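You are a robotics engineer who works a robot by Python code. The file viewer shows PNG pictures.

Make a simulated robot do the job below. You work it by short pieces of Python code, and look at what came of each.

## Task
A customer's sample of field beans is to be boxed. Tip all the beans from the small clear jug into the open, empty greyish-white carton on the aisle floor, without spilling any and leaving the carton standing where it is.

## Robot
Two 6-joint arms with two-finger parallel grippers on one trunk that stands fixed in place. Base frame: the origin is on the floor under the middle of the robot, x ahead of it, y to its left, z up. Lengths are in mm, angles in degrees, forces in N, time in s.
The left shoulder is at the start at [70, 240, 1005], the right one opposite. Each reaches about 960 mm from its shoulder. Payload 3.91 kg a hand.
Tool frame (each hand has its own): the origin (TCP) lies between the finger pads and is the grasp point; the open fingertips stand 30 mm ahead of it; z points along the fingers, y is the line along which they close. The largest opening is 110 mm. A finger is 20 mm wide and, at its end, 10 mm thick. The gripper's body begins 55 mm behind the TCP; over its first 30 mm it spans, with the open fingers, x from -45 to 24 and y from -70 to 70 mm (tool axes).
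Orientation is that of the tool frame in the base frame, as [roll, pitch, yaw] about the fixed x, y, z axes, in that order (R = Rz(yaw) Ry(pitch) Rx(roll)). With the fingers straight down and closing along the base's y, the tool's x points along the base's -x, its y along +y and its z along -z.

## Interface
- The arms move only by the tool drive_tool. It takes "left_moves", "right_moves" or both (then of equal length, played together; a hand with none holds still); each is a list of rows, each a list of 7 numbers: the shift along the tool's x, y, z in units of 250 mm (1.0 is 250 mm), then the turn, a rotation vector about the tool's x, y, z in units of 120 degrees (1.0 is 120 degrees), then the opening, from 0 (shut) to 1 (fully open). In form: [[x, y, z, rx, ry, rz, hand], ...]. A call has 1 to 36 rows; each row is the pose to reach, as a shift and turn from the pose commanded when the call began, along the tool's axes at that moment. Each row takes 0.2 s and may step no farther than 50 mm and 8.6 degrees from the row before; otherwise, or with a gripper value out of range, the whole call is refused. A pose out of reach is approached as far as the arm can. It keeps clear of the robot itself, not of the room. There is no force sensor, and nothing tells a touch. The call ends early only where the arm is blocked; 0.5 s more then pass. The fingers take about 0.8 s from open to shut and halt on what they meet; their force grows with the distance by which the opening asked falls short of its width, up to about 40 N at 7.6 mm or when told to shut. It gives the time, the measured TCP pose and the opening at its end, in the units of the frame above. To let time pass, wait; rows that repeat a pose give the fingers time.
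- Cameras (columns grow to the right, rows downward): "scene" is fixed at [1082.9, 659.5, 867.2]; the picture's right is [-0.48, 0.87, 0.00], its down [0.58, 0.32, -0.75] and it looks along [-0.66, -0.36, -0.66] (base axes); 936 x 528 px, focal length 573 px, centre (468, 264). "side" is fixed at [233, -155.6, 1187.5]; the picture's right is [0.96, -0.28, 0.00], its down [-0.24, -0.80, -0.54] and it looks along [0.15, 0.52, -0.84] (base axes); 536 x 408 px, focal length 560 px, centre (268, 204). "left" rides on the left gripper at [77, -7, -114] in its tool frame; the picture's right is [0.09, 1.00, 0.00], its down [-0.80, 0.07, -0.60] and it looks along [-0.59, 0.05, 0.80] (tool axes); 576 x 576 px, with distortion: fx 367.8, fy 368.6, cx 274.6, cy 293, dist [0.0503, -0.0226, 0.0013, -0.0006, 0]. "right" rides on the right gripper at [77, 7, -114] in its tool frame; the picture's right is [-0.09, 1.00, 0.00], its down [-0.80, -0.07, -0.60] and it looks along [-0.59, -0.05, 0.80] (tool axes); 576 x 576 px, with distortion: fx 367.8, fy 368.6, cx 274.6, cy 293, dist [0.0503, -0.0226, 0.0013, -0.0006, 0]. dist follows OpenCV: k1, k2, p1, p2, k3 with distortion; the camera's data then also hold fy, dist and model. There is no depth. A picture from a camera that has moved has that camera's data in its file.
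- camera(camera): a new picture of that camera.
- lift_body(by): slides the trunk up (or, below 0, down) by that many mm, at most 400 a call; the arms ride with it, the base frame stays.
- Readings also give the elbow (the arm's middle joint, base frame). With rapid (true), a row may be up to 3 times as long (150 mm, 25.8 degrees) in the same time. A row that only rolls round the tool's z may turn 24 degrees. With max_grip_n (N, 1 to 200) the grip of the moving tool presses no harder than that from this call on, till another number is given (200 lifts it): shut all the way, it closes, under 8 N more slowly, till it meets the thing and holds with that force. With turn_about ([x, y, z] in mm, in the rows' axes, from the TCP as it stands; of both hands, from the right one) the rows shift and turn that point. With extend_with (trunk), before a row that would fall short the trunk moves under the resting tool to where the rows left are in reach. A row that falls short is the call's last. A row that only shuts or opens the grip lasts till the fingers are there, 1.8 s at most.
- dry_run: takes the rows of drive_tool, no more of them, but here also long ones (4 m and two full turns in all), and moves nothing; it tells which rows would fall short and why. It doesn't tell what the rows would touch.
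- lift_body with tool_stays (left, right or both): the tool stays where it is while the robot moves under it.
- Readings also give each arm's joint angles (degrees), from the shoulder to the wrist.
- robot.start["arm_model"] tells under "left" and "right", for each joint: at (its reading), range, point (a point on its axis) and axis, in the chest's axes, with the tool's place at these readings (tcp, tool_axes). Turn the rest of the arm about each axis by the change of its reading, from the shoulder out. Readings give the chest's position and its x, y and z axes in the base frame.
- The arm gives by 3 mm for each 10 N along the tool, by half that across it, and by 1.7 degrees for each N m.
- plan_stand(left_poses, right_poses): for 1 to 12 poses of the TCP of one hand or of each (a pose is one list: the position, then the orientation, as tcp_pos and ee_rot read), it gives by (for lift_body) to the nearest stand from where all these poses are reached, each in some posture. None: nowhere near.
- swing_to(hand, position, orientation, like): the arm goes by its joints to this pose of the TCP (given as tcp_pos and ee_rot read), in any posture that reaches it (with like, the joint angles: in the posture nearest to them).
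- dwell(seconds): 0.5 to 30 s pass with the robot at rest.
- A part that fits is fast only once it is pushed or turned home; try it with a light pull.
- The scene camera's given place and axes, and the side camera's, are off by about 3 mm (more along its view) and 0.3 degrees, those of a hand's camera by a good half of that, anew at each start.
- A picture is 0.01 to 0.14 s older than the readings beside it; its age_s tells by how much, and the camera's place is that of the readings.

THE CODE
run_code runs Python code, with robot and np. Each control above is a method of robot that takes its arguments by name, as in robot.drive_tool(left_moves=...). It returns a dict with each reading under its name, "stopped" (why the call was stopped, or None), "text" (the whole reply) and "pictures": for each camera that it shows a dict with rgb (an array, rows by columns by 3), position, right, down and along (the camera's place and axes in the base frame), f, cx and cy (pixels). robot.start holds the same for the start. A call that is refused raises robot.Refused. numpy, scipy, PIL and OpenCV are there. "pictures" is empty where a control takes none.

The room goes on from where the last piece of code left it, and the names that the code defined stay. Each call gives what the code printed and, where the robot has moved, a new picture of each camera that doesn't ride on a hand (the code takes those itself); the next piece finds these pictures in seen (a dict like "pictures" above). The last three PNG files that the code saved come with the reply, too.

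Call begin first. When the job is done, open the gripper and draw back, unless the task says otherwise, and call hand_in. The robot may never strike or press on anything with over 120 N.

Request:
begin()

```text
The code runs in /workdir/runs/start0.
t: 0.0
left_tcp_pos: [386.5, 464.7, 433.0]
left_ee_rot: [179.9, -0.1, 179.9]
left_grip_width: 109.9
left_joint angles: [-10.5, 35.3, 0.0, 96.7, 34.7, -84.9, 3.9]
left_elbow: [26.3, 476.2, 668.8]
right_tcp_pos: [357.6, -239.1, 274.0]
right_ee_rot: [-179.9, -0.1, -179.9]
right_grip_width: 110.0
right_joint angles: [-9.4, 0.0, 0.0, 81.1, 0.0, -71.6, 0.0]
right_elbow: [23.3, -241.7, 598.6]
trunk travel left (down, up): [-500.0, 440.0]
chest position: [1.3, 1.0, 1005.1]
chest axes: [[1.0, 0.0, -0.0013], [0.0, 1.0, -0.001], [0.0013, 0.001, 1.0]]
at 0 s; pictures: scene, side
```

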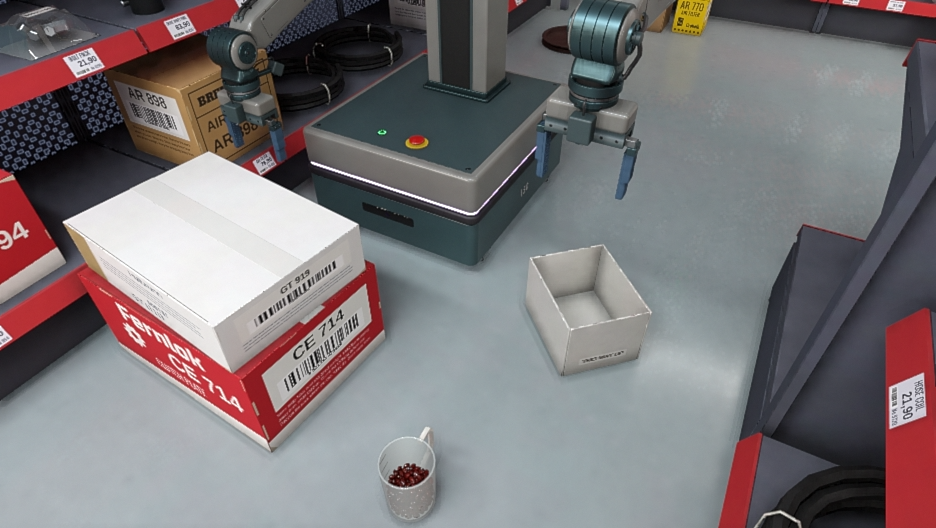

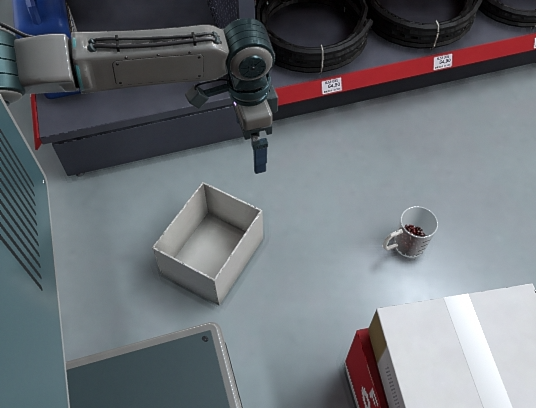

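```python
import numpy as np, cv2
from PIL import Image
print(robot.start.keys())
print(robot.start['arm_model'])
P=robot.start['pictures']
for k,v in P.items():
    print(k,{a:b for a,b in v.items() if a!='rgb'})
def crop(p,box,s,name):
    im=Image.fromarray(p['rgb']).crop(box); im=im.resize((im.width*s,im.height*s),Image.BICUBIC); im.save(name)
crop(P['scene'],(350,410,470,528),7,'a.png')
crop(P['side'],(370,190,460,280),9,'b.png')
crop(P['scene'],(510,230,670,390),6,'c.png')
```

```text
dict_keys(['stopped', 'text', 't', 'left_tcp_pos', 'left_ee_rot', 'left_grip_width', 'left_joint angles', 'left_elbow', 'right_tcp_pos', 'right_ee_rot', 'right_grip_width', 'right_joint angles', 'right_elbow', 'trunk travel left (down, up)', 'chest position', 'chest axes', 'pictures', 'arm_model'])
{'left': {'at': [-10.53, 35.25, 0.0, 96.68, 34.72, -84.93, 3.87], 'range': [[-66.0, 170.0], [-23.0, 147.0], [0.0, 0.0], [2.0, 144.0], [-164.0, 164.0], [-115.0, 115.0], [-172.0, 172.0]], 'point': [[68.7, 164.8, 0.9], [68.7, 239.0, 1.0], [50.5, 310.1, -97.7], [27.6, 476.0, -331.6], [141.5, 479.7, -358.0], [384.8, 463.3, -379.3], [384.9, 463.4, -434.3]], 'axis': [[0.0, -1.0, -0.001], [0.9834, 0.0002, -0.1814], [0.0, 0.0, 0.0], [-0.1047, -0.8161, -0.5684], [-0.994, 0.0671, 0.0868], [-0.0674, -0.9977, -0.0013], [-0.0017, -0.0012, 1.0]], 'slides': [False, False, False, False, False, False, False], 'tcp': [385.1, 463.6, -569.3], 'tool_axes': [[-1.0, 0.0, -0.0017], [0.0, 1.0, 0.0012], [0.0017, 0.0012, -1.0]]}, 'right': {'at': [-9.44, 0.0, 0.0, 81.05, -0.01, -71.59, 0.0], 'range': [[-66.0, 170.0], [-23.0, 147.0], [0.0, 0.0], [2.0, 144.0], [-164.0, 164.0], [-115.0, 115.0], [-172.0, 172.0]], 'point': [[68.7, -166.8, 0.6], [68.7, -241.0, 0.5], [48.7, -240.9, -120.8], [21.7, -240.6, -407.2], [124.7, -240.5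, -462.4], [357.1, -240.5, -539.4], [357.2, -240.4, -594.4]], 'axis': [[0.0, -1.0, -0.001], [-0.9867, -0.0002, 0.1628], [0.0, 0.0, 0.0], [0.0, -1.0, -0.0009], [0.9493, 0.0003, -0.3143], [0.0, -1.0, -0.0008], [0.0016, 0.0008, -1.0]], 'slides': [False, False, False, False, False, False, False], 'tcp': [357.5, -240.3, -729.4], 'tool_axes': [[-1.0, 0.0, -0.0016], [0.0, 1.0, 0.0008], [0.0016, 0.0008, -1.0]]}}
scene {'position': array([1082.9,  659.5,  867.2]), 'right': array([-0.4845,  0.8748,  0.    ]), 'down': array([ 0.5774,  0.3198, -0.7512]), 'along': array([-0.6571, -0.364 , -0.6601]), 'f': 572.7, 'cx': 468.0, 'cy': 264.0, 'age_s': 0.021}
right {'position': array([ 281. , -232.3,  388.5]), 'right': array([ 0.0879,  0.9961, -0.0011]), 'down': array([ 0.8017, -0.0701,  0.5937]), 'along': array([ 0.5914, -0.053 , -0.8046]), 'f': 367.8, 'cx': 274.6, 'cy': 293.0, 'fy': 368.6, 'dist': array([ 0.0503, -0.0226,  0.0013, -0.0006,  0.    ]), 'model': 'radial', 'age_s': 0.035}
left {'position': array([310.6, 458.3, 546.5]), 'right': array([-8.750e-02,  9.961e-01, -2.000e-04]), 'down': array([0.8019, 0.0706, 0.5932]), 'along': array([ 0.5909,  0.0517, -0.805 ]), 'f': 367.8, 'cx': 274.6, 'cy': 293.0, 'fy': 368.6, 'dist': array([ 0.0503, -0.0226,  0.0013, -0.0006,  0.    ]), 'model': 'radial', 'age_s': 0.046}
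side {'position': array([ 233. , -155.6, 1187.5]), 'right': array([ 0.9585, -0.285 ,  0.    ]), 'down': array([-0.2392, -0.8044, -0.5439]), 'along': array([ 0.155 ,  0.5213, -0.8392]), 'f': 560.5, 'cx': 268.0, 'cy': 204.0, 'age_s': 0.022}
at 0 s; pictures: a.png, b.png, c.png
```

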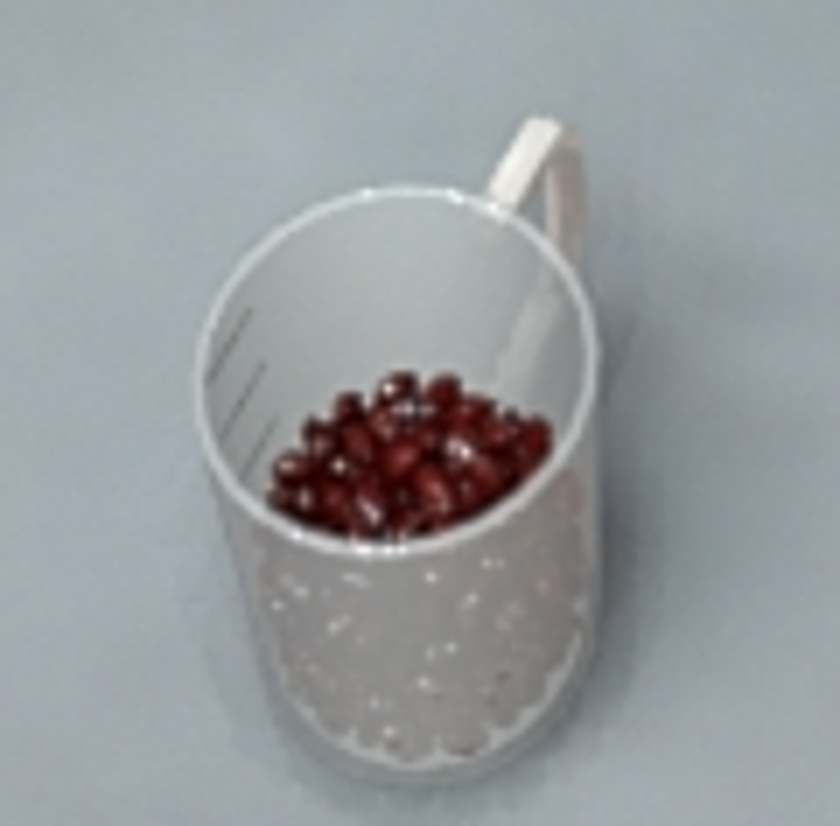

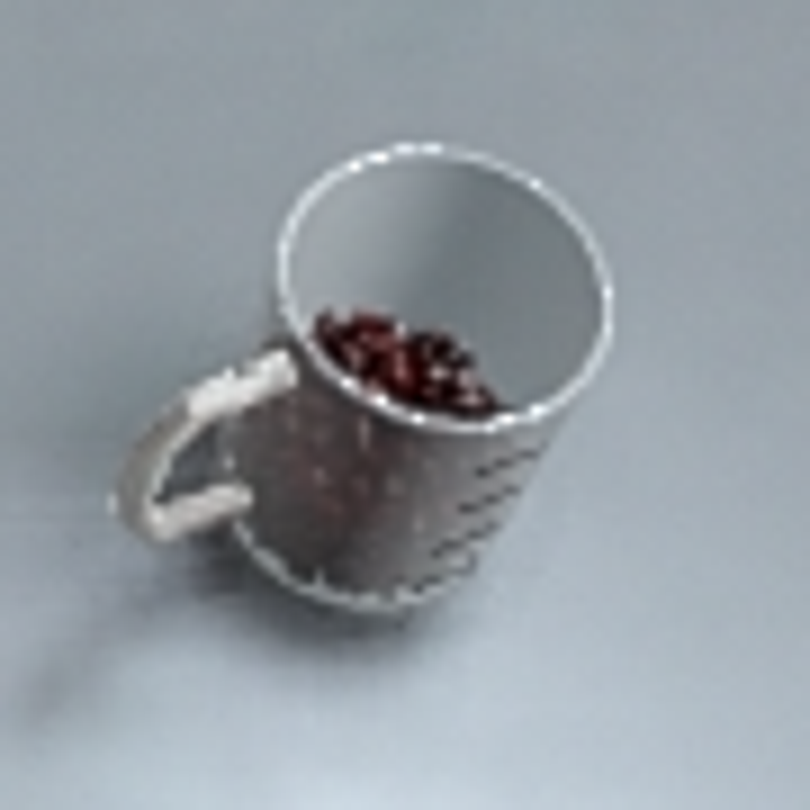

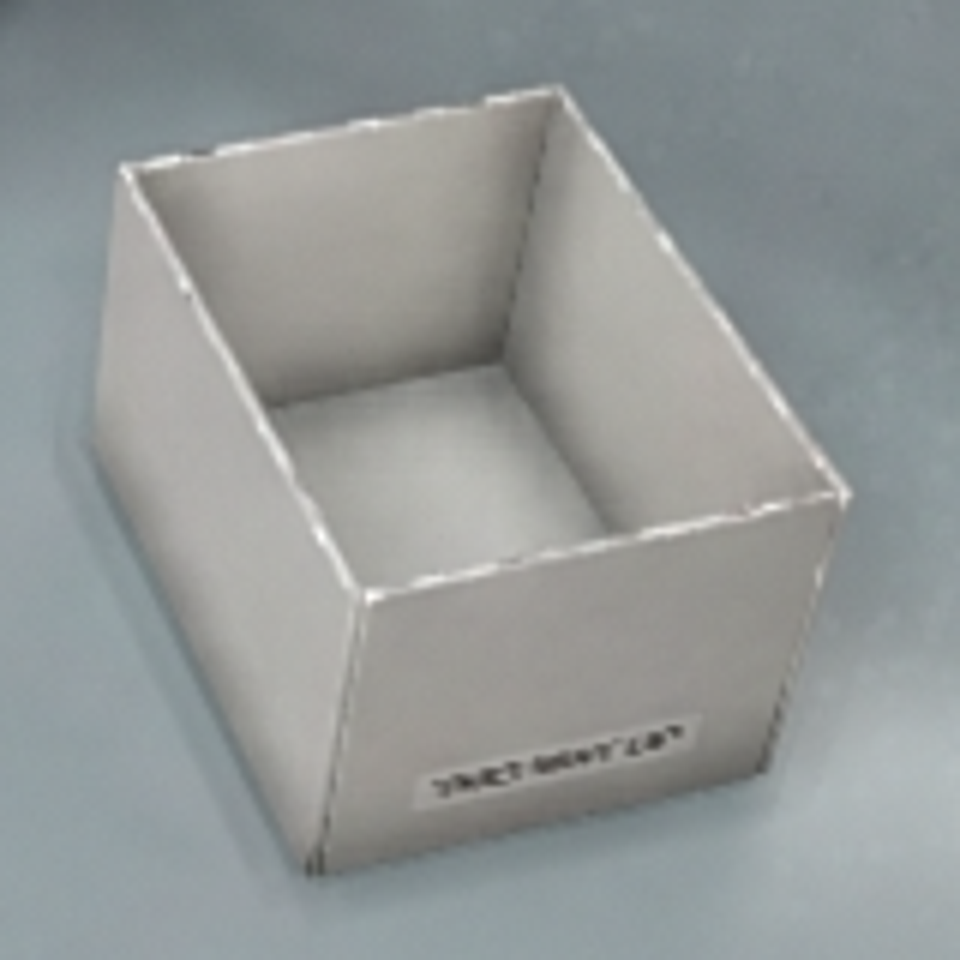

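```python
from scipy.spatial.transform import Rotation as Rot
from scipy.optimize import least_squares
def ray(p,u,v):
    if 'dist' in p:
        K=np.array([[p['f'],0,p['cx']],[0,p['fy'],p['cy']],[0,0,1]])
        x,y=cv2.undistortPoints(np.array([[[u,v]]],float),K,np.array(p['dist']))[0,0]
    else:
        x=(u-p['cx'])/p['f']; y=(v-p['cy'])/p['f']
    d=p['right']*x+p['down']*y+p['along']
    return np.array(p['position'],float),d/np.linalg.norm(d)
def onz(p,u,v,z):
    o,d=ray(p,u,v); return o+d*(z-o[2])/d[2]
def tri(*obs):
    A=np.zeros((3,3));b=np.zeros(3);rs=[]
    for p,u,v in obs:
        o,d=ray(p,u,v);M=np.eye(3)-np.outer(d,d);A+=M;b+=M@o;rs.append((o,M))
    X=np.linalg.solve(A,b)
    return X.round(1),[round(float(np.linalg.norm(M@(X-o))),1) for o,M in rs]
def proj(p,X):
    X=np.atleast_2d(X)-p['position']
    c=np.stack([X@p['right'],X@p['down'],X@p['along']],1)
    if 'dist' in p:
        K=np.array([[p['f'],0,p['cx']],[0,p['fy'],p['cy']],[0,0,1]])
        return cv2.projectPoints(c,np.zeros(3),np.zeros(3),K,np.array(p['dist']))[0][:,0]
    return c[:,:2]/c[:,2:]*p['f']+[p['cx'],p['cy']]
S,D=P['scene'],P['side']
sc=lambda x,y:(S,510+x/6,230+y/6)
print('carton')
print(tri(sc(124,166),(D,153,247)))
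print(tri(sc(558,90),(D,203,183)))
print(tri(sc(850,495),(D,262,210)))
print(tri(sc(365,597),(D,215,279)))
print(tri(sc(315,875),(D,220,304)))
print('jug rim', tri((S,350+398/7,410+370/7),(D,370+445/9,190+288/9)))
print('handle top', tri((S,350+543/7,410+125/7),(D,370+200/9,190+400/9)))
print('handle root', tri((S,350+500/7,410+200/7),(D,370+290/9,190+365/9)))
print('stack', [onz(S,*q,0).round() for q in [(270,450),(385,337)]])
print(tri((S,359,224),(D,377,309)))
Image.fromarray(P['left']['rgb']).save('a.png')
Image.fromarray(P['right']['rgb']).save('b.png')
crop(D,(130,170,290,320),6,'c.png')
```

```text
carton
(array([209.8, 392.5, 145.2]), [72.3, 72.3])
(array([299.5, 502.4, 248.4]), [11.9, 11.9])
(array([382.4, 551.2, 146.3]), [68.3, 68.3])
(array([270.5, 445.8, -37. ]), [10.7, 10.7])
(array([ 271.7,  446. , -192. ]), [10.2, 10.2])
jug rim (array([747.1, 373. , 104.4]), [0.6, 0.6])
handle top (array([678.9, 365. ,  95.4]), [0.5, 0.5])
handle root (array([702. , 367.2,  99.2]), [0.9, 0.9])
stack [array([793., 120.,   0.]), array([494., 143.,   0.])]
(array([514.4, 141.7, 297.2]), [1.2, 1.2])
at 0 s; pictures: a.png, b.png, c.png
```

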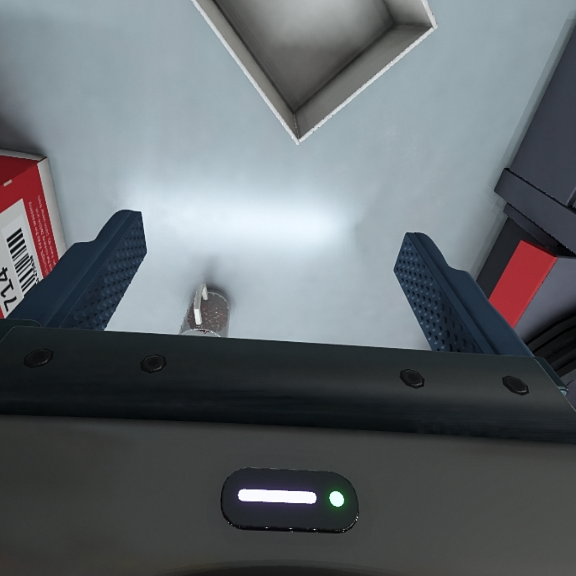

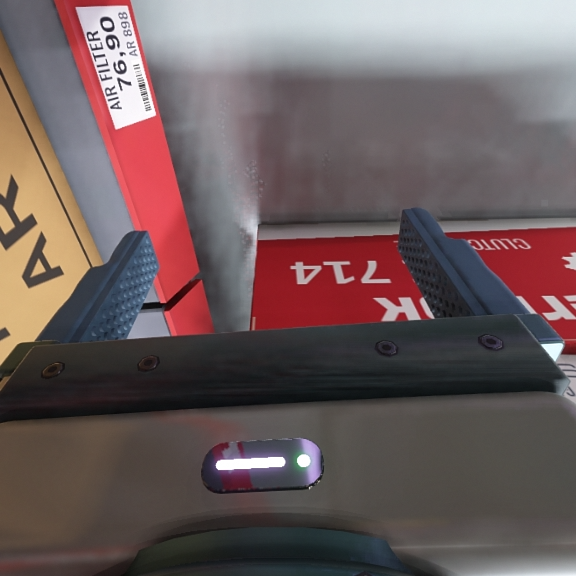

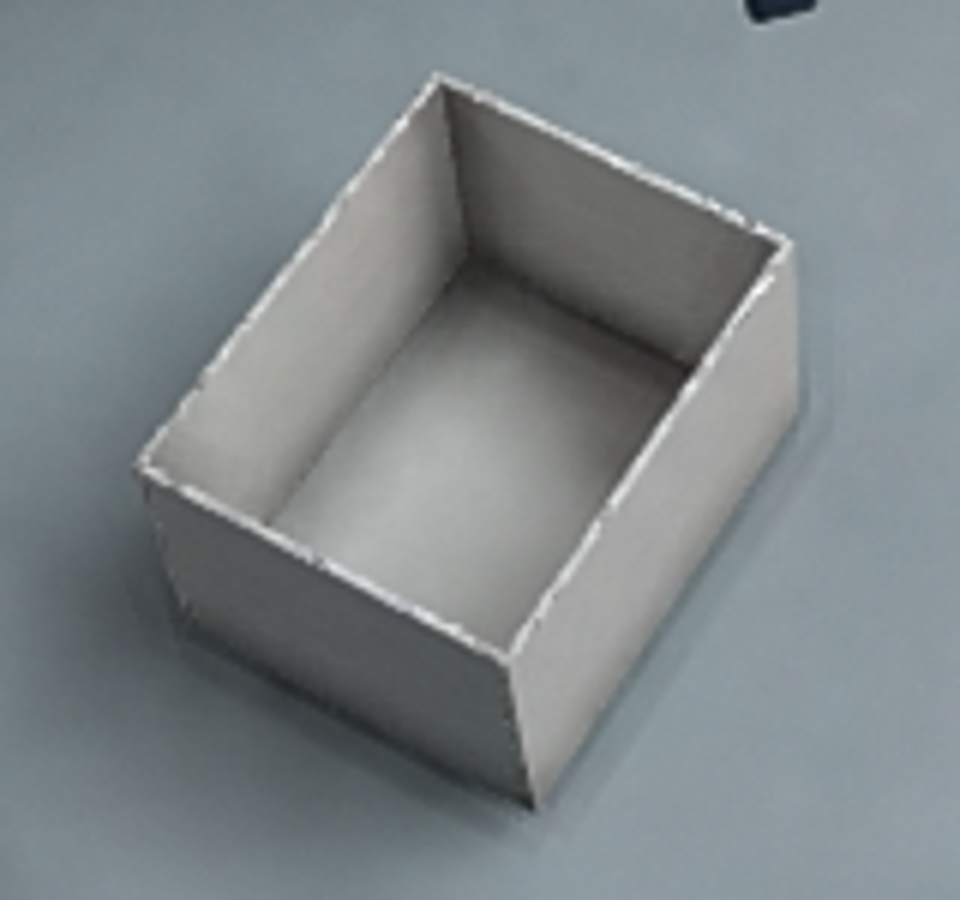

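```python
sd=lambda x,y:(D,130+x/6-0.5,170+y/6-0.5)
sc=lambda x,y:(S,510+x/6-0.5,230+y/6-0.5)
CC=[]
for a,b in [((124,166),(510,660)),((558,90),(140,465)),((850,495),(437,76)),((365,597),(792,243))]:
    r=tri(sc(*a),sd(*b));print(r);CC.append(r[0])
CC=np.array(CC);print(CC.mean(0),np.linalg.norm(CC-np.roll(CC,1,0),axis=1))
print(onz(*sc(315,875),0),onz(*sd(537,808),0))
# rim fit
ps=[(197,385),(215,300),(290,220),(400,189),(500,208),(570,270),(595,360),(565,455),(480,527),(380,551),(290,530),(220,465)]
pd=[(282,265),(300,200),(360,160),(430,148),(520,175),(585,235),(608,310),(575,385),(480,427),(400,412),(325,365),(292,310)]
def res(q):
    r=[]
    for x,y in ps: r.append(np.linalg.norm(onz(S,350+x/7-.5,410+y/7-.5,q[2])[:2]-q[:2])-q[3])
    for x,y in pd: r.append(np.linalg.norm(onz(D,370+x/9-.5,190+y/9-.5,q[2])[:2]-q[:2])-q[3])
    return r
f=least_squares(res,[747,373,104,40]);print(f.x,np.round(f.fun,1))
print(onz(S,350+430/7,410+785/7,0),onz(D,370+370/9,190+612/9,0))
for x,y in [(200,400),(130,500),(160,530),(245,495)]:
    # handle in the vertical plane
    o,d=ray(D,370+x/9-.5,190+y/9-.5); n=np.array([-8,68,0.]);t=((np.array([747,373,0])-o)@n)/(d@n);print((o+t*d).round(1))
```

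```text
(array([270.5, 352.2, 130.8]), [2.1, 2.1])
(array([161.9, 464.1, 130. ]), [2.3, 2.3])
(array([301. , 601.8, 128.2]), [1.4, 1.4])
(array([410.4, 490.2, 128.8]), [0.7, 0.7])
[285.95  477.075 129.45 ] [196.51974456 155.93655761 195.73793705 156.27949322]
[411.22605249 489.26710795   0.        ] [269.09010123 354.78317014   0.        ]
[746.20508532 372.86195615 107.78584341  40.77361324] [ 1.8  2.2  1.4 -0.7 -1.4 -1.8 -1.6 -0.8 -0.4  0.5  1.1  1.5  1.4  2.5
  1.1  0.8 -0.6 -1.7 -2.2 -2.4 -0.9 -0.8  0.4  0.5]
[779.87130546 393.56245188   0.        ] [734.69883842 338.57020457   0.        ]
[676.1 364.7 100.1]
[664.9 363.3  56.8]
[679.  365.   30.4]
[704.  367.9  31.1]
at 0 s; pictures: none, as the robot has not moved
```

```python
AM=robot.start['arm_model']
def fk(side,q,chest=np.array([1.3,1.0,1005.1]),pts=False):
    m=AM[side];T=np.eye(4);ps=[]
    for i in range(7):
        p=np.array(m['point'][i]);a=np.array(m['axis'][i])
        ps.append(T[:3,:3]@p+T[:3,3]+chest)
        if np.linalg.norm(a)<.5: continue
        R=Rot.from_rotvec(a/np.linalg.norm(a)*np.radians(q[i]-m['at'][i])).as_matrix()
        A=np.eye(4);A[:3,:3]=R;A[:3,3]=p-R@p;T=T@A
    pos=T[:3,:3]@np.array(m['tcp'])+T[:3,3]+chest
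    R=T[:3,:3]@np.array(m['tool_axes']).T
    return (pos,R,np.array(ps)) if pts else (pos,R)
idx=[0,1,3,4,5,6]
def ik(side,pos,R,q0,cz=1005.1):
    rg=np.array(AM[side]['range'])[idx];ch=np.array([1.3,1,cz])
    def full(x):
        q=np.zeros(7);q[idx]=x;return q
    def r(x):
        p,Q=fk(side,full(x),ch)
        return np.r_[p-pos,Rot.from_matrix(Q@R.T).as_rotvec()*300]
    x0=np.clip(np.array(q0,float)[idx],rg[:,0]+.01,rg[:,1]-.01)
    f=least_squares(r,x0,bounds=(rg[:,0],rg[:,1]),max_nfev=60)
    return full(f.x),np.linalg.norm(f.fun)
print(fk('left',robot.start['left_joint angles'],pts=True))
print('right shelf label',tri((S,264,162),(P['right'],118,65)))
print('base corner top',tri((S,476,178),(D,217,324)), onz(S,478,265,20))
print('left shelf',[onz(D,*q,0).round() for q in [(70,175),(280,120),(530,55)]],[onz(S,*q,0).round() for q in [(770,300),(740,440)]])
print('left shelf red', [onz(D,*q,130).round() for q in [(280,88),(530,35)]],[onz(S,*q,130).round() for q in [(740,440),(800,226)]])
print('stack top',[onz(S,*q,297).round() for q in [(359,224),(215,327),(64,222),(209,152)]])
for z in (400,450,500,550): print(z,[onz(S,*q,z).round() for q in [(0,82),(215,2)]])
def Rgrasp(psi,th):
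    psi,th=np.radians([psi,th])
    z=np.array([np.cos(psi)*np.cos(th),np.sin(psi)*np.cos(th),-np.sin(th)])
    y=np.array([-np.sin(psi),np.cos(psi),0]);return np.stack([np.cross(y,z),y,z],1)
for cz in (750,700,650,600):
    q,e=ik('left',np.array([746,373,85.]),Rgrasp(7,50),[40,10,0,40,0,-30,0],cz);print(cz,q.round(),round(e,1),fk('left',q,np.array([1.3,1,cz]),True)[2][3].round())
```

```text
(array([386.9029421 , 465.01853679, 436.26134931]), array([[-9.99996769e-01, -1.37684836e-04,  3.05475419e-03],
       [-1.32600399e-04,  9.99997992e-01,  2.33235976e-03],
       [-3.05506954e-03,  2.33194665e-03, -9.99994779e-01]]), array([[  70.        ,  165.8       , 1006.        ],
       [  69.99998649,  240.        , 1006.1       ],
       [  51.8629185 ,  311.18756653,  907.45154772],
       [  29.1116415 ,  477.29187019,  673.68206789],
       [ 143.03425757,  480.97284238,  647.37716356],
       [ 386.34553078,  464.50339498,  626.26030699],
       [ 386.52005543,  464.66567221,  571.26064147]]))
right shelf label (array([ 296.1, -317.3,  163. ]), [3.0, 3.0])
base corner top (array([247.7, 211.9, 256.4]), [2.5, 2.5]) [231.67793535 213.5345986   20.        ]
left shelf [array([-18., 816.,   0.]), array([564., 841.,   0.]), array([1373.,  873.,    0.])] [array([  9., 803.,   0.]), array([392., 805.,   0.])]
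left shelf red [array([560., 836., 130.]), array([1290.,  832.,  130.])] [array([496., 783., 130.]), array([-96., 807., 130.])]
stack top [array([515., 141., 297.]), array([792., 110., 297.]), array([ 746., -287.,  297.]), array([ 471., -254.,  297.])]
400 [array([ 590., -649.,  400.]), array([  39., -665.,  400.])]
450 [array([ 643., -509.,  450.]), array([ 150., -523.,  450.])]
500 [array([ 695., -369.,  500.]), array([ 262., -381.,  500.])]
550 [array([ 748., -229.,  550.]), array([ 374., -239.,  550.])]
750 [ 41.   9.   0.  12.  18. -14. -12.] 0.0 [350. 303. 458.]
700 [ 31.  10.   0.  40.  10. -32.  -1.] 0.0 [293. 309. 364.]
650 [ 27.  11.   0.  53.   9. -42.   1.] 0.0 [274. 316. 303.]
600 [ 26.  11.   0.  63.   9. -50.   2.] 0.0 [267. 322. 250.]
at 0 s; pictures: none, as the robot has not moved
```

```python
st=dict(robot.start)
def upd(r):
    for k,v in r.items():
        if k not in('pictures','text'): st[k]=v
    return r
def pose(side):
    return np.array(st[side+'_tcp_pos'],float),Rot.from_euler('xyz',st[side+'_ee_rot'],degrees=True).as_matrix()
def torows(side,poses,g,base=None):
    p0,R0=base if base is not None else pose(side)
    return [list(map(float,np.r_[R0.T@(p-p0)/250,Rot.from_matrix(R0.T@R).as_rotvec(degrees=True)/120,g])) for p,R in poses]
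def line(p0,R0,p1,R1,step=25,ang=5,nmin=2):
    rv=Rot.from_matrix(R0.T@R1).as_rotvec()
    n=int(max(nmin,np.ceil(1.5*np.linalg.norm(p1-p0)/step),np.ceil(1.5*np.degrees(np.linalg.norm(rv))/ang)))
    ss=[(lambda t:t*t*(3-2*t))(i/n) for i in range(1,n+1)]
    return [(p0+(p1-p0)*s,R0@Rot.from_rotvec(rv*s).as_matrix()) for s in ss]
def show(side):
    print({k:st[k] for k in ['t','stopped',side+'_tcp_pos',side+'_ee_rot',side+'_grip_width',side+'_joint angles',side+'_elbow','chest position']})
def go(side,p1,R1=None,g=1,step=35,ang=7,dry=False,**kw):
    p0,R0=pose(side)
    if R1 is None:R1=R0
    ps=line(p0,R0,np.array(p1,float),R1,step,ang)
    assert len(ps)<=36,len(ps)
    rows=torows(side,ps,g)
    if dry:
        print(robot.dry_run(**{side+'_moves':rows})['text']);return
    r=upd(robot.drive_tool(**{side+'_moves':rows},**kw));show(side);return r
def cam(c,name=None):
    r=robot.camera(camera=c);p=r['pictures'][c]
    if name:Image.fromarray(p['rgb']).save(name)
    return p
go('right',[370,-150,400],dry=True)
r=go('right',[370,-150,400])
print(r['text'])
R1=cam('right','a.png')
```

```text
right hand would fall short: row 7 (row 7: the arm would meet the robot's body; short by 12.0 mm and 0.0 degrees; the last pose is in reach with the trunk moved by 50.0 mm; with extend_with the robot looks for a place from which the rows are in reach)
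{'t': 2.4, 'stopped': None, 'right_tcp_pos': [370.0, -157.7, 390.2], 'right_ee_rot': [-179.9, -0.1, -179.9], 'right_grip_width': 110.0, 'right_joint angles': [-11.5, -12.9, 0.0, 100.4, -12.7, -88.7, -2.3], 'right_elbow': [9.9, -149.4, 609.8], 'chest position': [1.3, 1.3, 1005.1]}
t: 2.4
left_tcp_pos: [386.8, 464.8, 432.9]
left_ee_rot: [-180.0, -0.1, 179.9]
left_grip_width: 109.9
left_joint angles: [-10.5, 35.2, 0.0, 96.6, 34.8, -85.0, 3.8]
left_elbow: [27.8, 479.2, 670.8]
right_tcp_pos: [370.0, -157.7, 390.2]
right_ee_rot: [-179.9, -0.1, -179.9]
right_grip_width: 110.0
right_joint angles: [-11.5, -12.9, 0.0, 100.4, -12.7, -88.7, -2.3]
right_elbow: [9.9, -149.4, 609.8]
right hand out of reach, approached as far as the arm can: row 6 (row 6: the arm would meet the robot's body; short by 4.0 mm and 0.0 degrees)
right joints allow a turn about the tool's z of: [170.0, -170.0]
trunk travel left (down, up): [-500.0, 440.0]
chest position: [1.3, 1.3, 1005.1]
chest axes: [[1.0, 0.0, -0.0013], [0.0, 1.0, -0.0013], [0.0013, 0.0013, 1.0]]
at 2 s; pictures: scene, side, a.png
```

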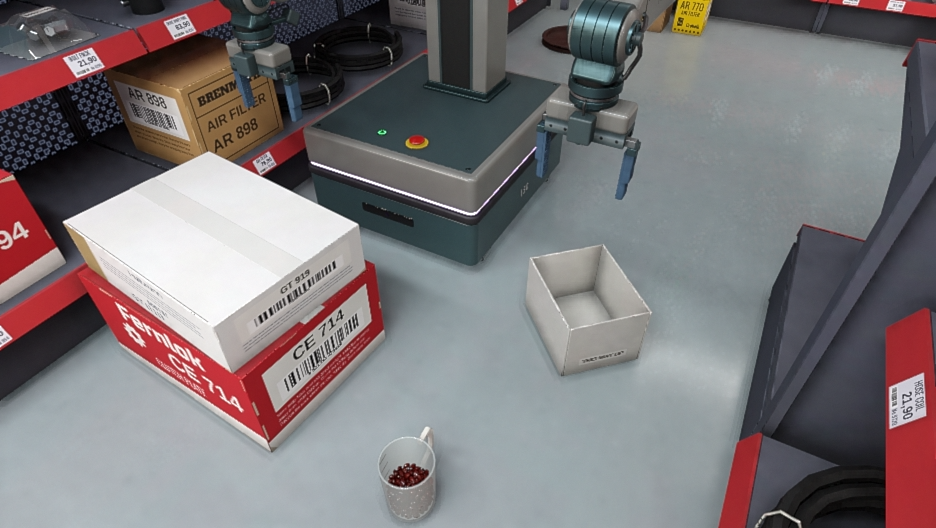

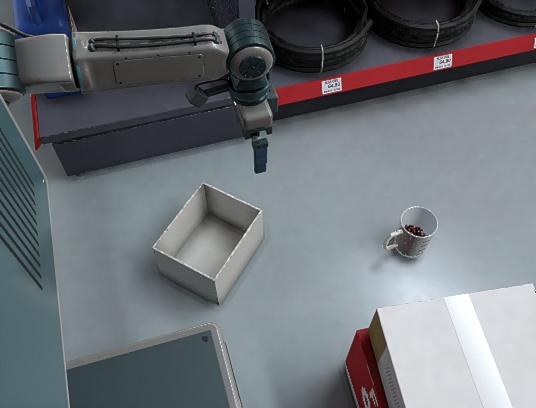

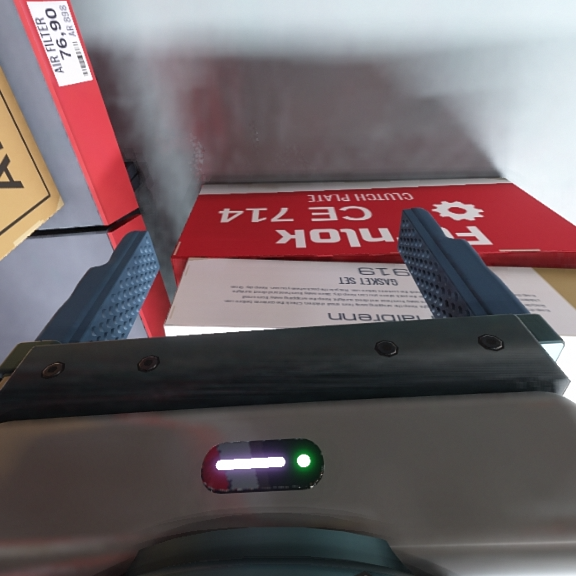

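```python
for p,th in [((700,-170,780),60),((720,-170,800),50),((680,-170,750),70)]:
    q,e=ik('right',np.array(p,float),Rgrasp(0,th),[30,-5,0,90,0,-80,0]);print(p,q.round(),round(e,1),fk('right',q,pts=True)[2][[3,5]].round())
go('right',[560,-180,560],Rgrasp(0,75),dry=True)
```

```text
(700, -170, 780) [  39.  -10.    0.   97.  -11. -105.   -1.] 0.0 [[ 337. -166.  703.]
 [ 605. -170.  944.]]
(720, -170, 800) [ 38. -11.   0.  98. -11. -96.  -2.] 0.0 [[ 334. -164.  700.]
 [ 598. -170.  945.]]
(680, -170, 750) [  38.  -10.    0.   94.  -10. -112.   -1.] 0.0 [[ 335. -169.  701.]
 [ 615. -170.  929.]]
every row is in reach
at 2 s; pictures: scene, side
```

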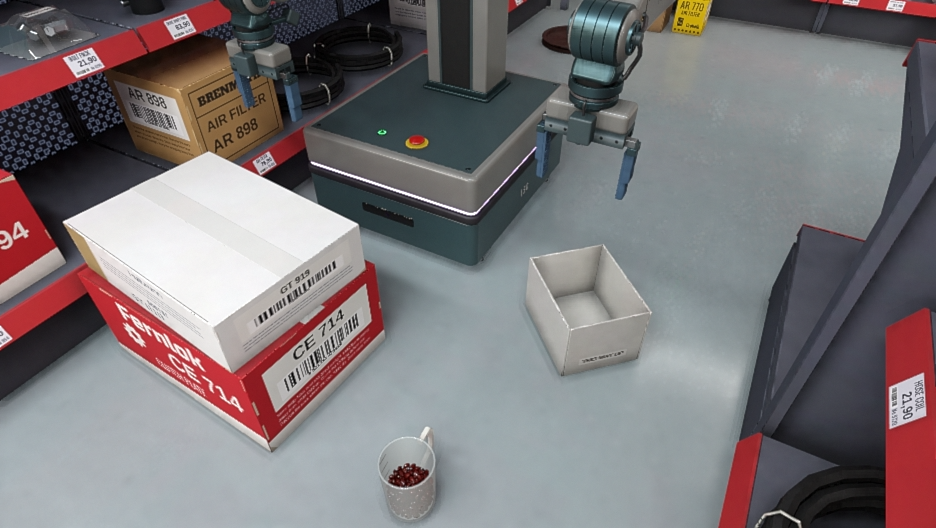

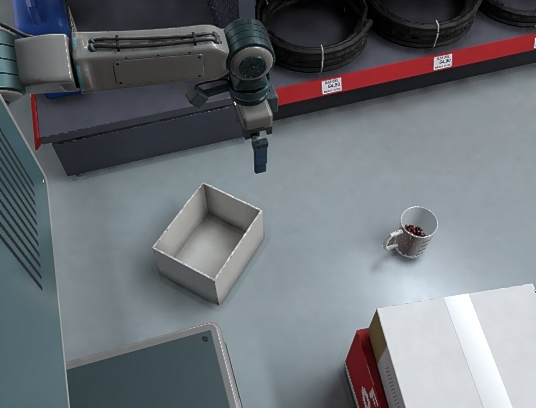

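```python
r=go('right',[560,-180,560],Rgrasp(0,75))
R2=cam('right','a.png')
r=go('right',[720,-170,790],Rgrasp(0,55))
R3=cam('right','b.png')
```

```text
{'t': 5.1, 'stopped': None, 'right_tcp_pos': [559.5, -180.7, 560.3], 'right_ee_rot': [179.8, 14.7, -180.0], 'right_grip_width': 110.0, 'right_joint angles': [12.1, -9.3, 0.0, 102.7, -9.2, -99.7, -2.0], 'right_elbow': [174.8, -174.2, 614.3], 'chest position': [3.3, 0.9, 1004.0]}
{'t': 8.6, 'stopped': None, 'right_tcp_pos': [717.8, -169.6, 790.9], 'right_ee_rot': [-179.8, 35.3, -179.9], 'right_grip_width': 110.0, 'right_joint angles': [39.1, -10.2, 0.0, 96.7, -10.5, -100.2, -1.3], 'right_elbow': [340.6, -168.4, 702.6], 'chest position': [2.5, 1.0, 1004.3]}
at 9 s; pictures: scene, side, a.png, b.png
```

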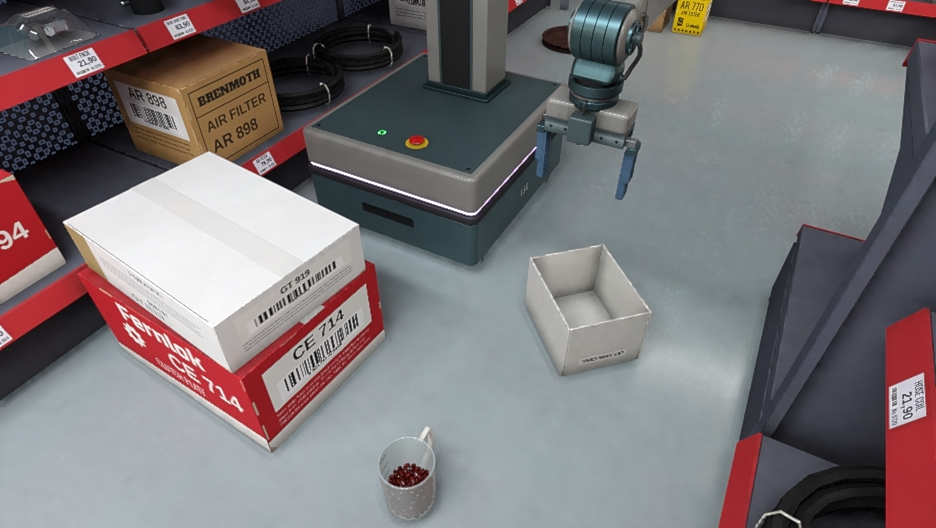

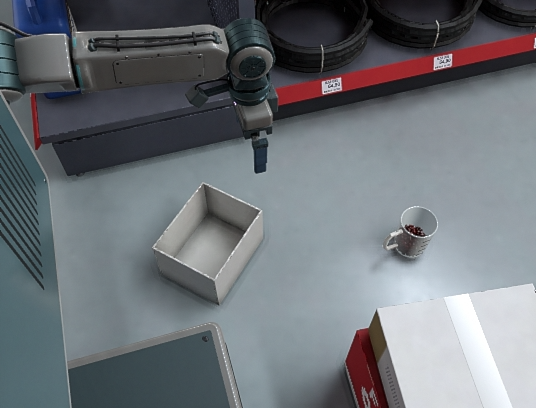

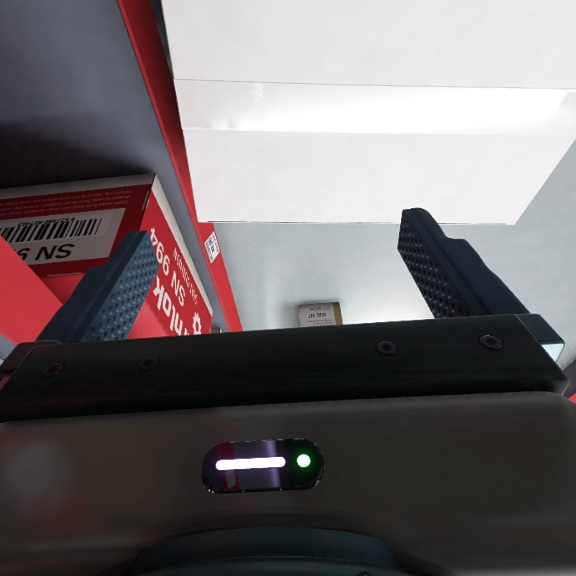

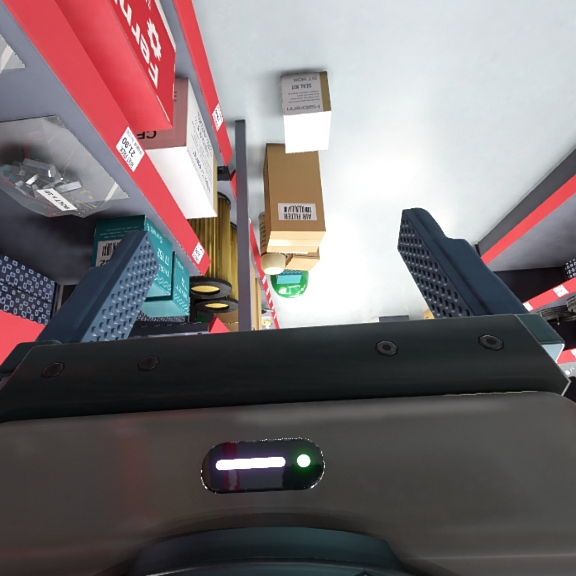

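```python
def ony(p,u,v,y):
    o,d=ray(p,u,v); return (o+d*(y-o[1])/d[1]).round()
for y in (-315,-330,-350):
    print(y,'R3',[ony(R3,*q,y) for q in [(18,0),(210,262),(45,325)]],'S',[ony(S,*q,y) for q in [(0,80),(200,8)]])
H=85.;TH=50.;RJ=41.;HJ=107.
def pourpose(beta,t,lip,th=TH,h=H,alpha=0):
    # jug frame: x pour direction, z axis; origin on the axis at the bottom
    Rj=Rot.from_euler('z',beta,degrees=True).as_matrix()@Rot.from_euler('y',t,degrees=True).as_matrix()
    o=np.array(lip)-Rj@np.array([RJ,0,HJ])
    return o+Rj@np.array([0,0,h]),Rj@Rgrasp(alpha,th)
C=np.array([286,477.])
for cz in (700,800):
  for beta in (-45,-70,-97,-135):
    q=np.array([0,30,0,90,30,-60,0.]);
    # reach beta continuously
    for b in np.linspace(7,beta,5):
        q,e=ik('left',*pourpose(b,0,[*C,290]),q,cz)
    print('cz',cz,'beta',beta)
    for t,z in [(0,270),(30,240),(60,200),(80,165),(100,155),(120,155),(140,155)]:
        p,R=pourpose(beta,t,[*C,z]);q,e=ik('left',p,R,q,cz);ps=fk('left',q,np.array([1.3,1,cz]),True)[2]
        print('  ',t,q[idx].round(),round(e,1),'elb',ps[3].round(),'wr',ps[5].round())
```

```text
-315 R3 [array([ 736., -315.,  596.]), array([1211., -315.,  564.]), array([ 799., -315.,  780.])] S [array([ 715., -315.,  522.]), array([ 351., -315.,  522.])]
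-330 R3 [array([ 751., -330.,  572.]), array([1273., -330.,  537.]), array([ 820., -330.,  774.])] S [array([ 709., -330.,  517.]), array([ 339., -330.,  517.])]
-350 R3 [array([ 770., -350.,  540.]), array([1355., -350.,  501.]), array([ 847., -350.,  766.])] S [array([ 701., -350.,  509.]), array([ 324., -350.,  510.])]
cz 700 beta -45
   0 [ -66.   84.  109. -128.   -7.  172.] 63.8 elb [ 37. 648. 665.] wr [189. 550. 352.]
   30 [ -57.   88.  115. -121.   33.  172.] 40.6 elb [ 71. 650. 678.] wr [257. 517. 399.]
   60 [ -29.   56.  117. -140.   96.  158.] 0.0 elb [-24. 581. 492.] wr [304. 459. 403.]
   80 [ -20.   39.  110. -164.  115.  143.] 30.5 elb [-19. 499. 395.] wr [333. 434. 353.]
   100 [ -22.   43.  107. -164.  115.  143.] 122.7 elb [-25. 518. 414.] wr [323. 459. 341.]
   120 [ -26.   47.  107. -164.  115.  144.] 215.7 elb [-34. 542. 443.] wr [306. 480. 340.]
   140 [ -32.   54.  108. -164.  115.  145.] 307.6 elb [-42. 571. 485.] wr [283. 498. 345.]
cz 700 beta -70
   0 [ -66.   92.  110. -142.   -6.  172.] 106.5 elb [ 89. 650. 688.] wr [227. 543. 372.]
   30 [ -54.   90.  111. -105.   35.  134.] 31.8 elb [ 82. 650. 685.] wr [282. 540. 406.]
   60 [ -64.  107.  120. -130.   49.  172.] 31.8 elb [186. 632. 736.] wr [287. 480. 425.]
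   80 [ -66.  114.  119. -126.   59.  172.] 103.5 elb [229. 615. 750.] wr [304. 472. 428.]
   100 [ -66.  121.  119. -120.   70.  172.] 166.1 elb [272. 590. 770.] wr [329. 455. 441.]
   120 [ -66.  133.  119. -108.   78.  172.] 225.8 elb [335. 538. 798.] wr [371. 425. 457.]
   140 [-66. 146. 118. -96.  86. 172.] 287.3 elb [390. 467. 822.] wr [409. 384. 472.]
cz 700 beta -97
   0 [-42.  79.  94. -57.  61.  60.] 0.0 elb [ 35. 643. 632.] wr [306. 639. 394.]
   30 [-50.  90. 109. -97.  42. 100.] 12.5 elb [ 83. 650. 686.] wr [306. 552. 420.]
   60 [ -66.  108.  121. -146.   49.  161.] 23.9 elb [196. 629. 736.] wr [276. 467. 424.]
   80 [ -66.  105.  126. -156.   66.  164.] 91.0 elb [173. 637. 726.] wr [252. 449. 428.]
   100 [ -66.  101.  129. -164.   83.  164.] 150.4 elb [149. 643. 715.] wr [231. 433. 433.]
   120 [ -66.  104.  132. -164.   97.  165.] 211.4 elb [168. 638. 724.] wr [234. 420. 443.]
   140 [ -66.  106.  132. -164.  111.  166.] 276.7 elb [184. 633. 730.] wr [239. 415. 448.]
cz 700 beta -135
   0 [-66. 116.  96. -34.  51.  24.] 31.9 elb [244. 608. 757.] wr [383. 591. 425.]
   30 [-62. 111. 108. -85.  29.  68.] 0.0 elb [212. 622. 753.] wr [342. 533. 429.]
   60 [ -66.  105.  122. -162.   43.  132.] 18.1 elb [174. 636. 726.] wr [263. 471. 418.]
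   80 [ -39.   59.  119. -164.   63.   83.] 70.1 elb [-46. 591. 523.] wr [258. 455. 386.]
   100 [ -38.   64.  121. -164.   64.   87.] 170.2 elb [-26. 608. 546.] wr [271. 459. 406.]
   120 [ -66.  122.  134. -164.   89.  160.] 235.7 elb [278. 586. 773.] wr [274. 387. 472.]
   140 [ -66.  126.  136. -164.  104.  167.] 301.6 elb [297. 572. 781.] wr [273. 373. 482.]
cz 800 beta -45
   0 [-51.  63.  96. -51.  24.  80.] 0.0 elb [-62. 606. 669.] wr [171. 592. 394.]
   30 [ -44.   61.  105. -123.   47.  147.] 0.0 elb [-51. 600. 645.] wr [230. 533. 429.]
   60 [ -24.   39.  103. -155.   93.  145.] 0.0 elb [-40. 499. 502.] wr [304. 459. 403.]
   80 [ -17.   34.   97. -164.  106.  140.] 57.2 elb [-12. 470. 471.] wr [337. 458. 381.]
   100 [ -16.   35.   95. -164.  115.  141.] 137.7 elb [ -3. 477. 474.] wr [346. 472. 382.]
   120 [ -18.   38.   93. -164.  115.  143.] 226.7 elb [-11. 491. 486.] wr [331. 493. 373.]
   140 [ -20.   39.   90. -164.  115.  146.] 320.3 elb [-19. 501. 497.] wr [315. 513. 361.]
cz 800 beta -70
   0 [-38.  60.  87. -65.  51.  72.] 0.0 elb [-40. 597. 631.] wr [230. 630. 394.]
   30 [ -38.   60.  101. -116.   54.  115.] 0.0 elb [-39. 595. 627.] wr [259. 552. 429.]
   60 [ -25.   39.  105. -162.   87.  122.] 0.0 elb [-48. 498. 504.] wr [295. 453. 403.]
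   80 [ -24.   39.  103. -164.   93.  122.] 88.4 elb [-39. 501. 504.] wr [305. 463. 402.]
   100 [ -25.   43.  106. -164.  102.  126.] 177.3 elb [-38. 522. 524.] wr [305. 467. 427.]
   120 [ -28.   49.  111. -164.  112.  132.] 261.9 elb [-40. 548. 554.] wr [296. 466. 455.]
   140 [ -36.   57.  115. -164.  115.  140.] 345.4 elb [-44. 583. 606.] wr [271. 472. 471.]
cz 800 beta -97
   0 [-22.  54.  80. -83.  79.  60.] 0.0 elb [ -1. 571. 570.] wr [306. 639. 394.]
   30 [ -29.   56.   98. -116.   66.   85.] 0.0 elb [-25. 579. 591.] wr [296. 556. 429.]
   60 [ -28.   40.  106. -164.   77.   98.] 1.8 elb [-57. 503. 513.] wr [283. 453. 404.]
   80 [ -29.   44.  105. -164.   76.  101.] 103.7 elb [-56. 524. 533.] wr [279. 471. 410.]
   100 [ -33.   51.  111. -164.   81.  108.] 198.7 elb [-53. 558. 573.] wr [274. 475. 445.]
   120 [ -42.   66.  120. -164.   90.  126.] 286.4 elb [-28. 614. 664.] wr [255. 464. 498.]
   140 [ -66.  102.  128. -164.  100.  164.] 347.1 elb [155. 641. 817.] wr [237. 441. 529.]
cz 800 beta -135
   0 [  -5.   43.   76. -112.  108.   36.] 0.0 elb [ 65. 519. 500.] wr [401. 592. 394.]
   30 [ -19.   48.   96. -125.   81.   48.] 0.0 elb [ -2. 546. 537.] wr [342. 533. 429.]
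   60 [ -30.   42.  106. -162.   62.   64.] 0.0 elb [-66. 513. 527.] wr [268. 459. 403.]
   80 [ -33.   43.  102. -164.   48.   64.] 86.8 elb [-75. 519. 538.] wr [247. 482. 380.]
   100 [ -32.   40.   93. -164.   27.   56.] 179.1 elb [-78. 505. 525.] wr [227. 507. 334.]
   120 [-33.  14.  88. -97. -47. -51.] 0.0 elb [-131.  336.  457.] wr [153. 344. 234.]
   140 [ -28.   10.   72. -123.  -66.  -30.] 0.0 elb [-99. 310. 433.] wr [141. 333. 165.]
at 9 s; pictures: none, as the robot has not moved
```

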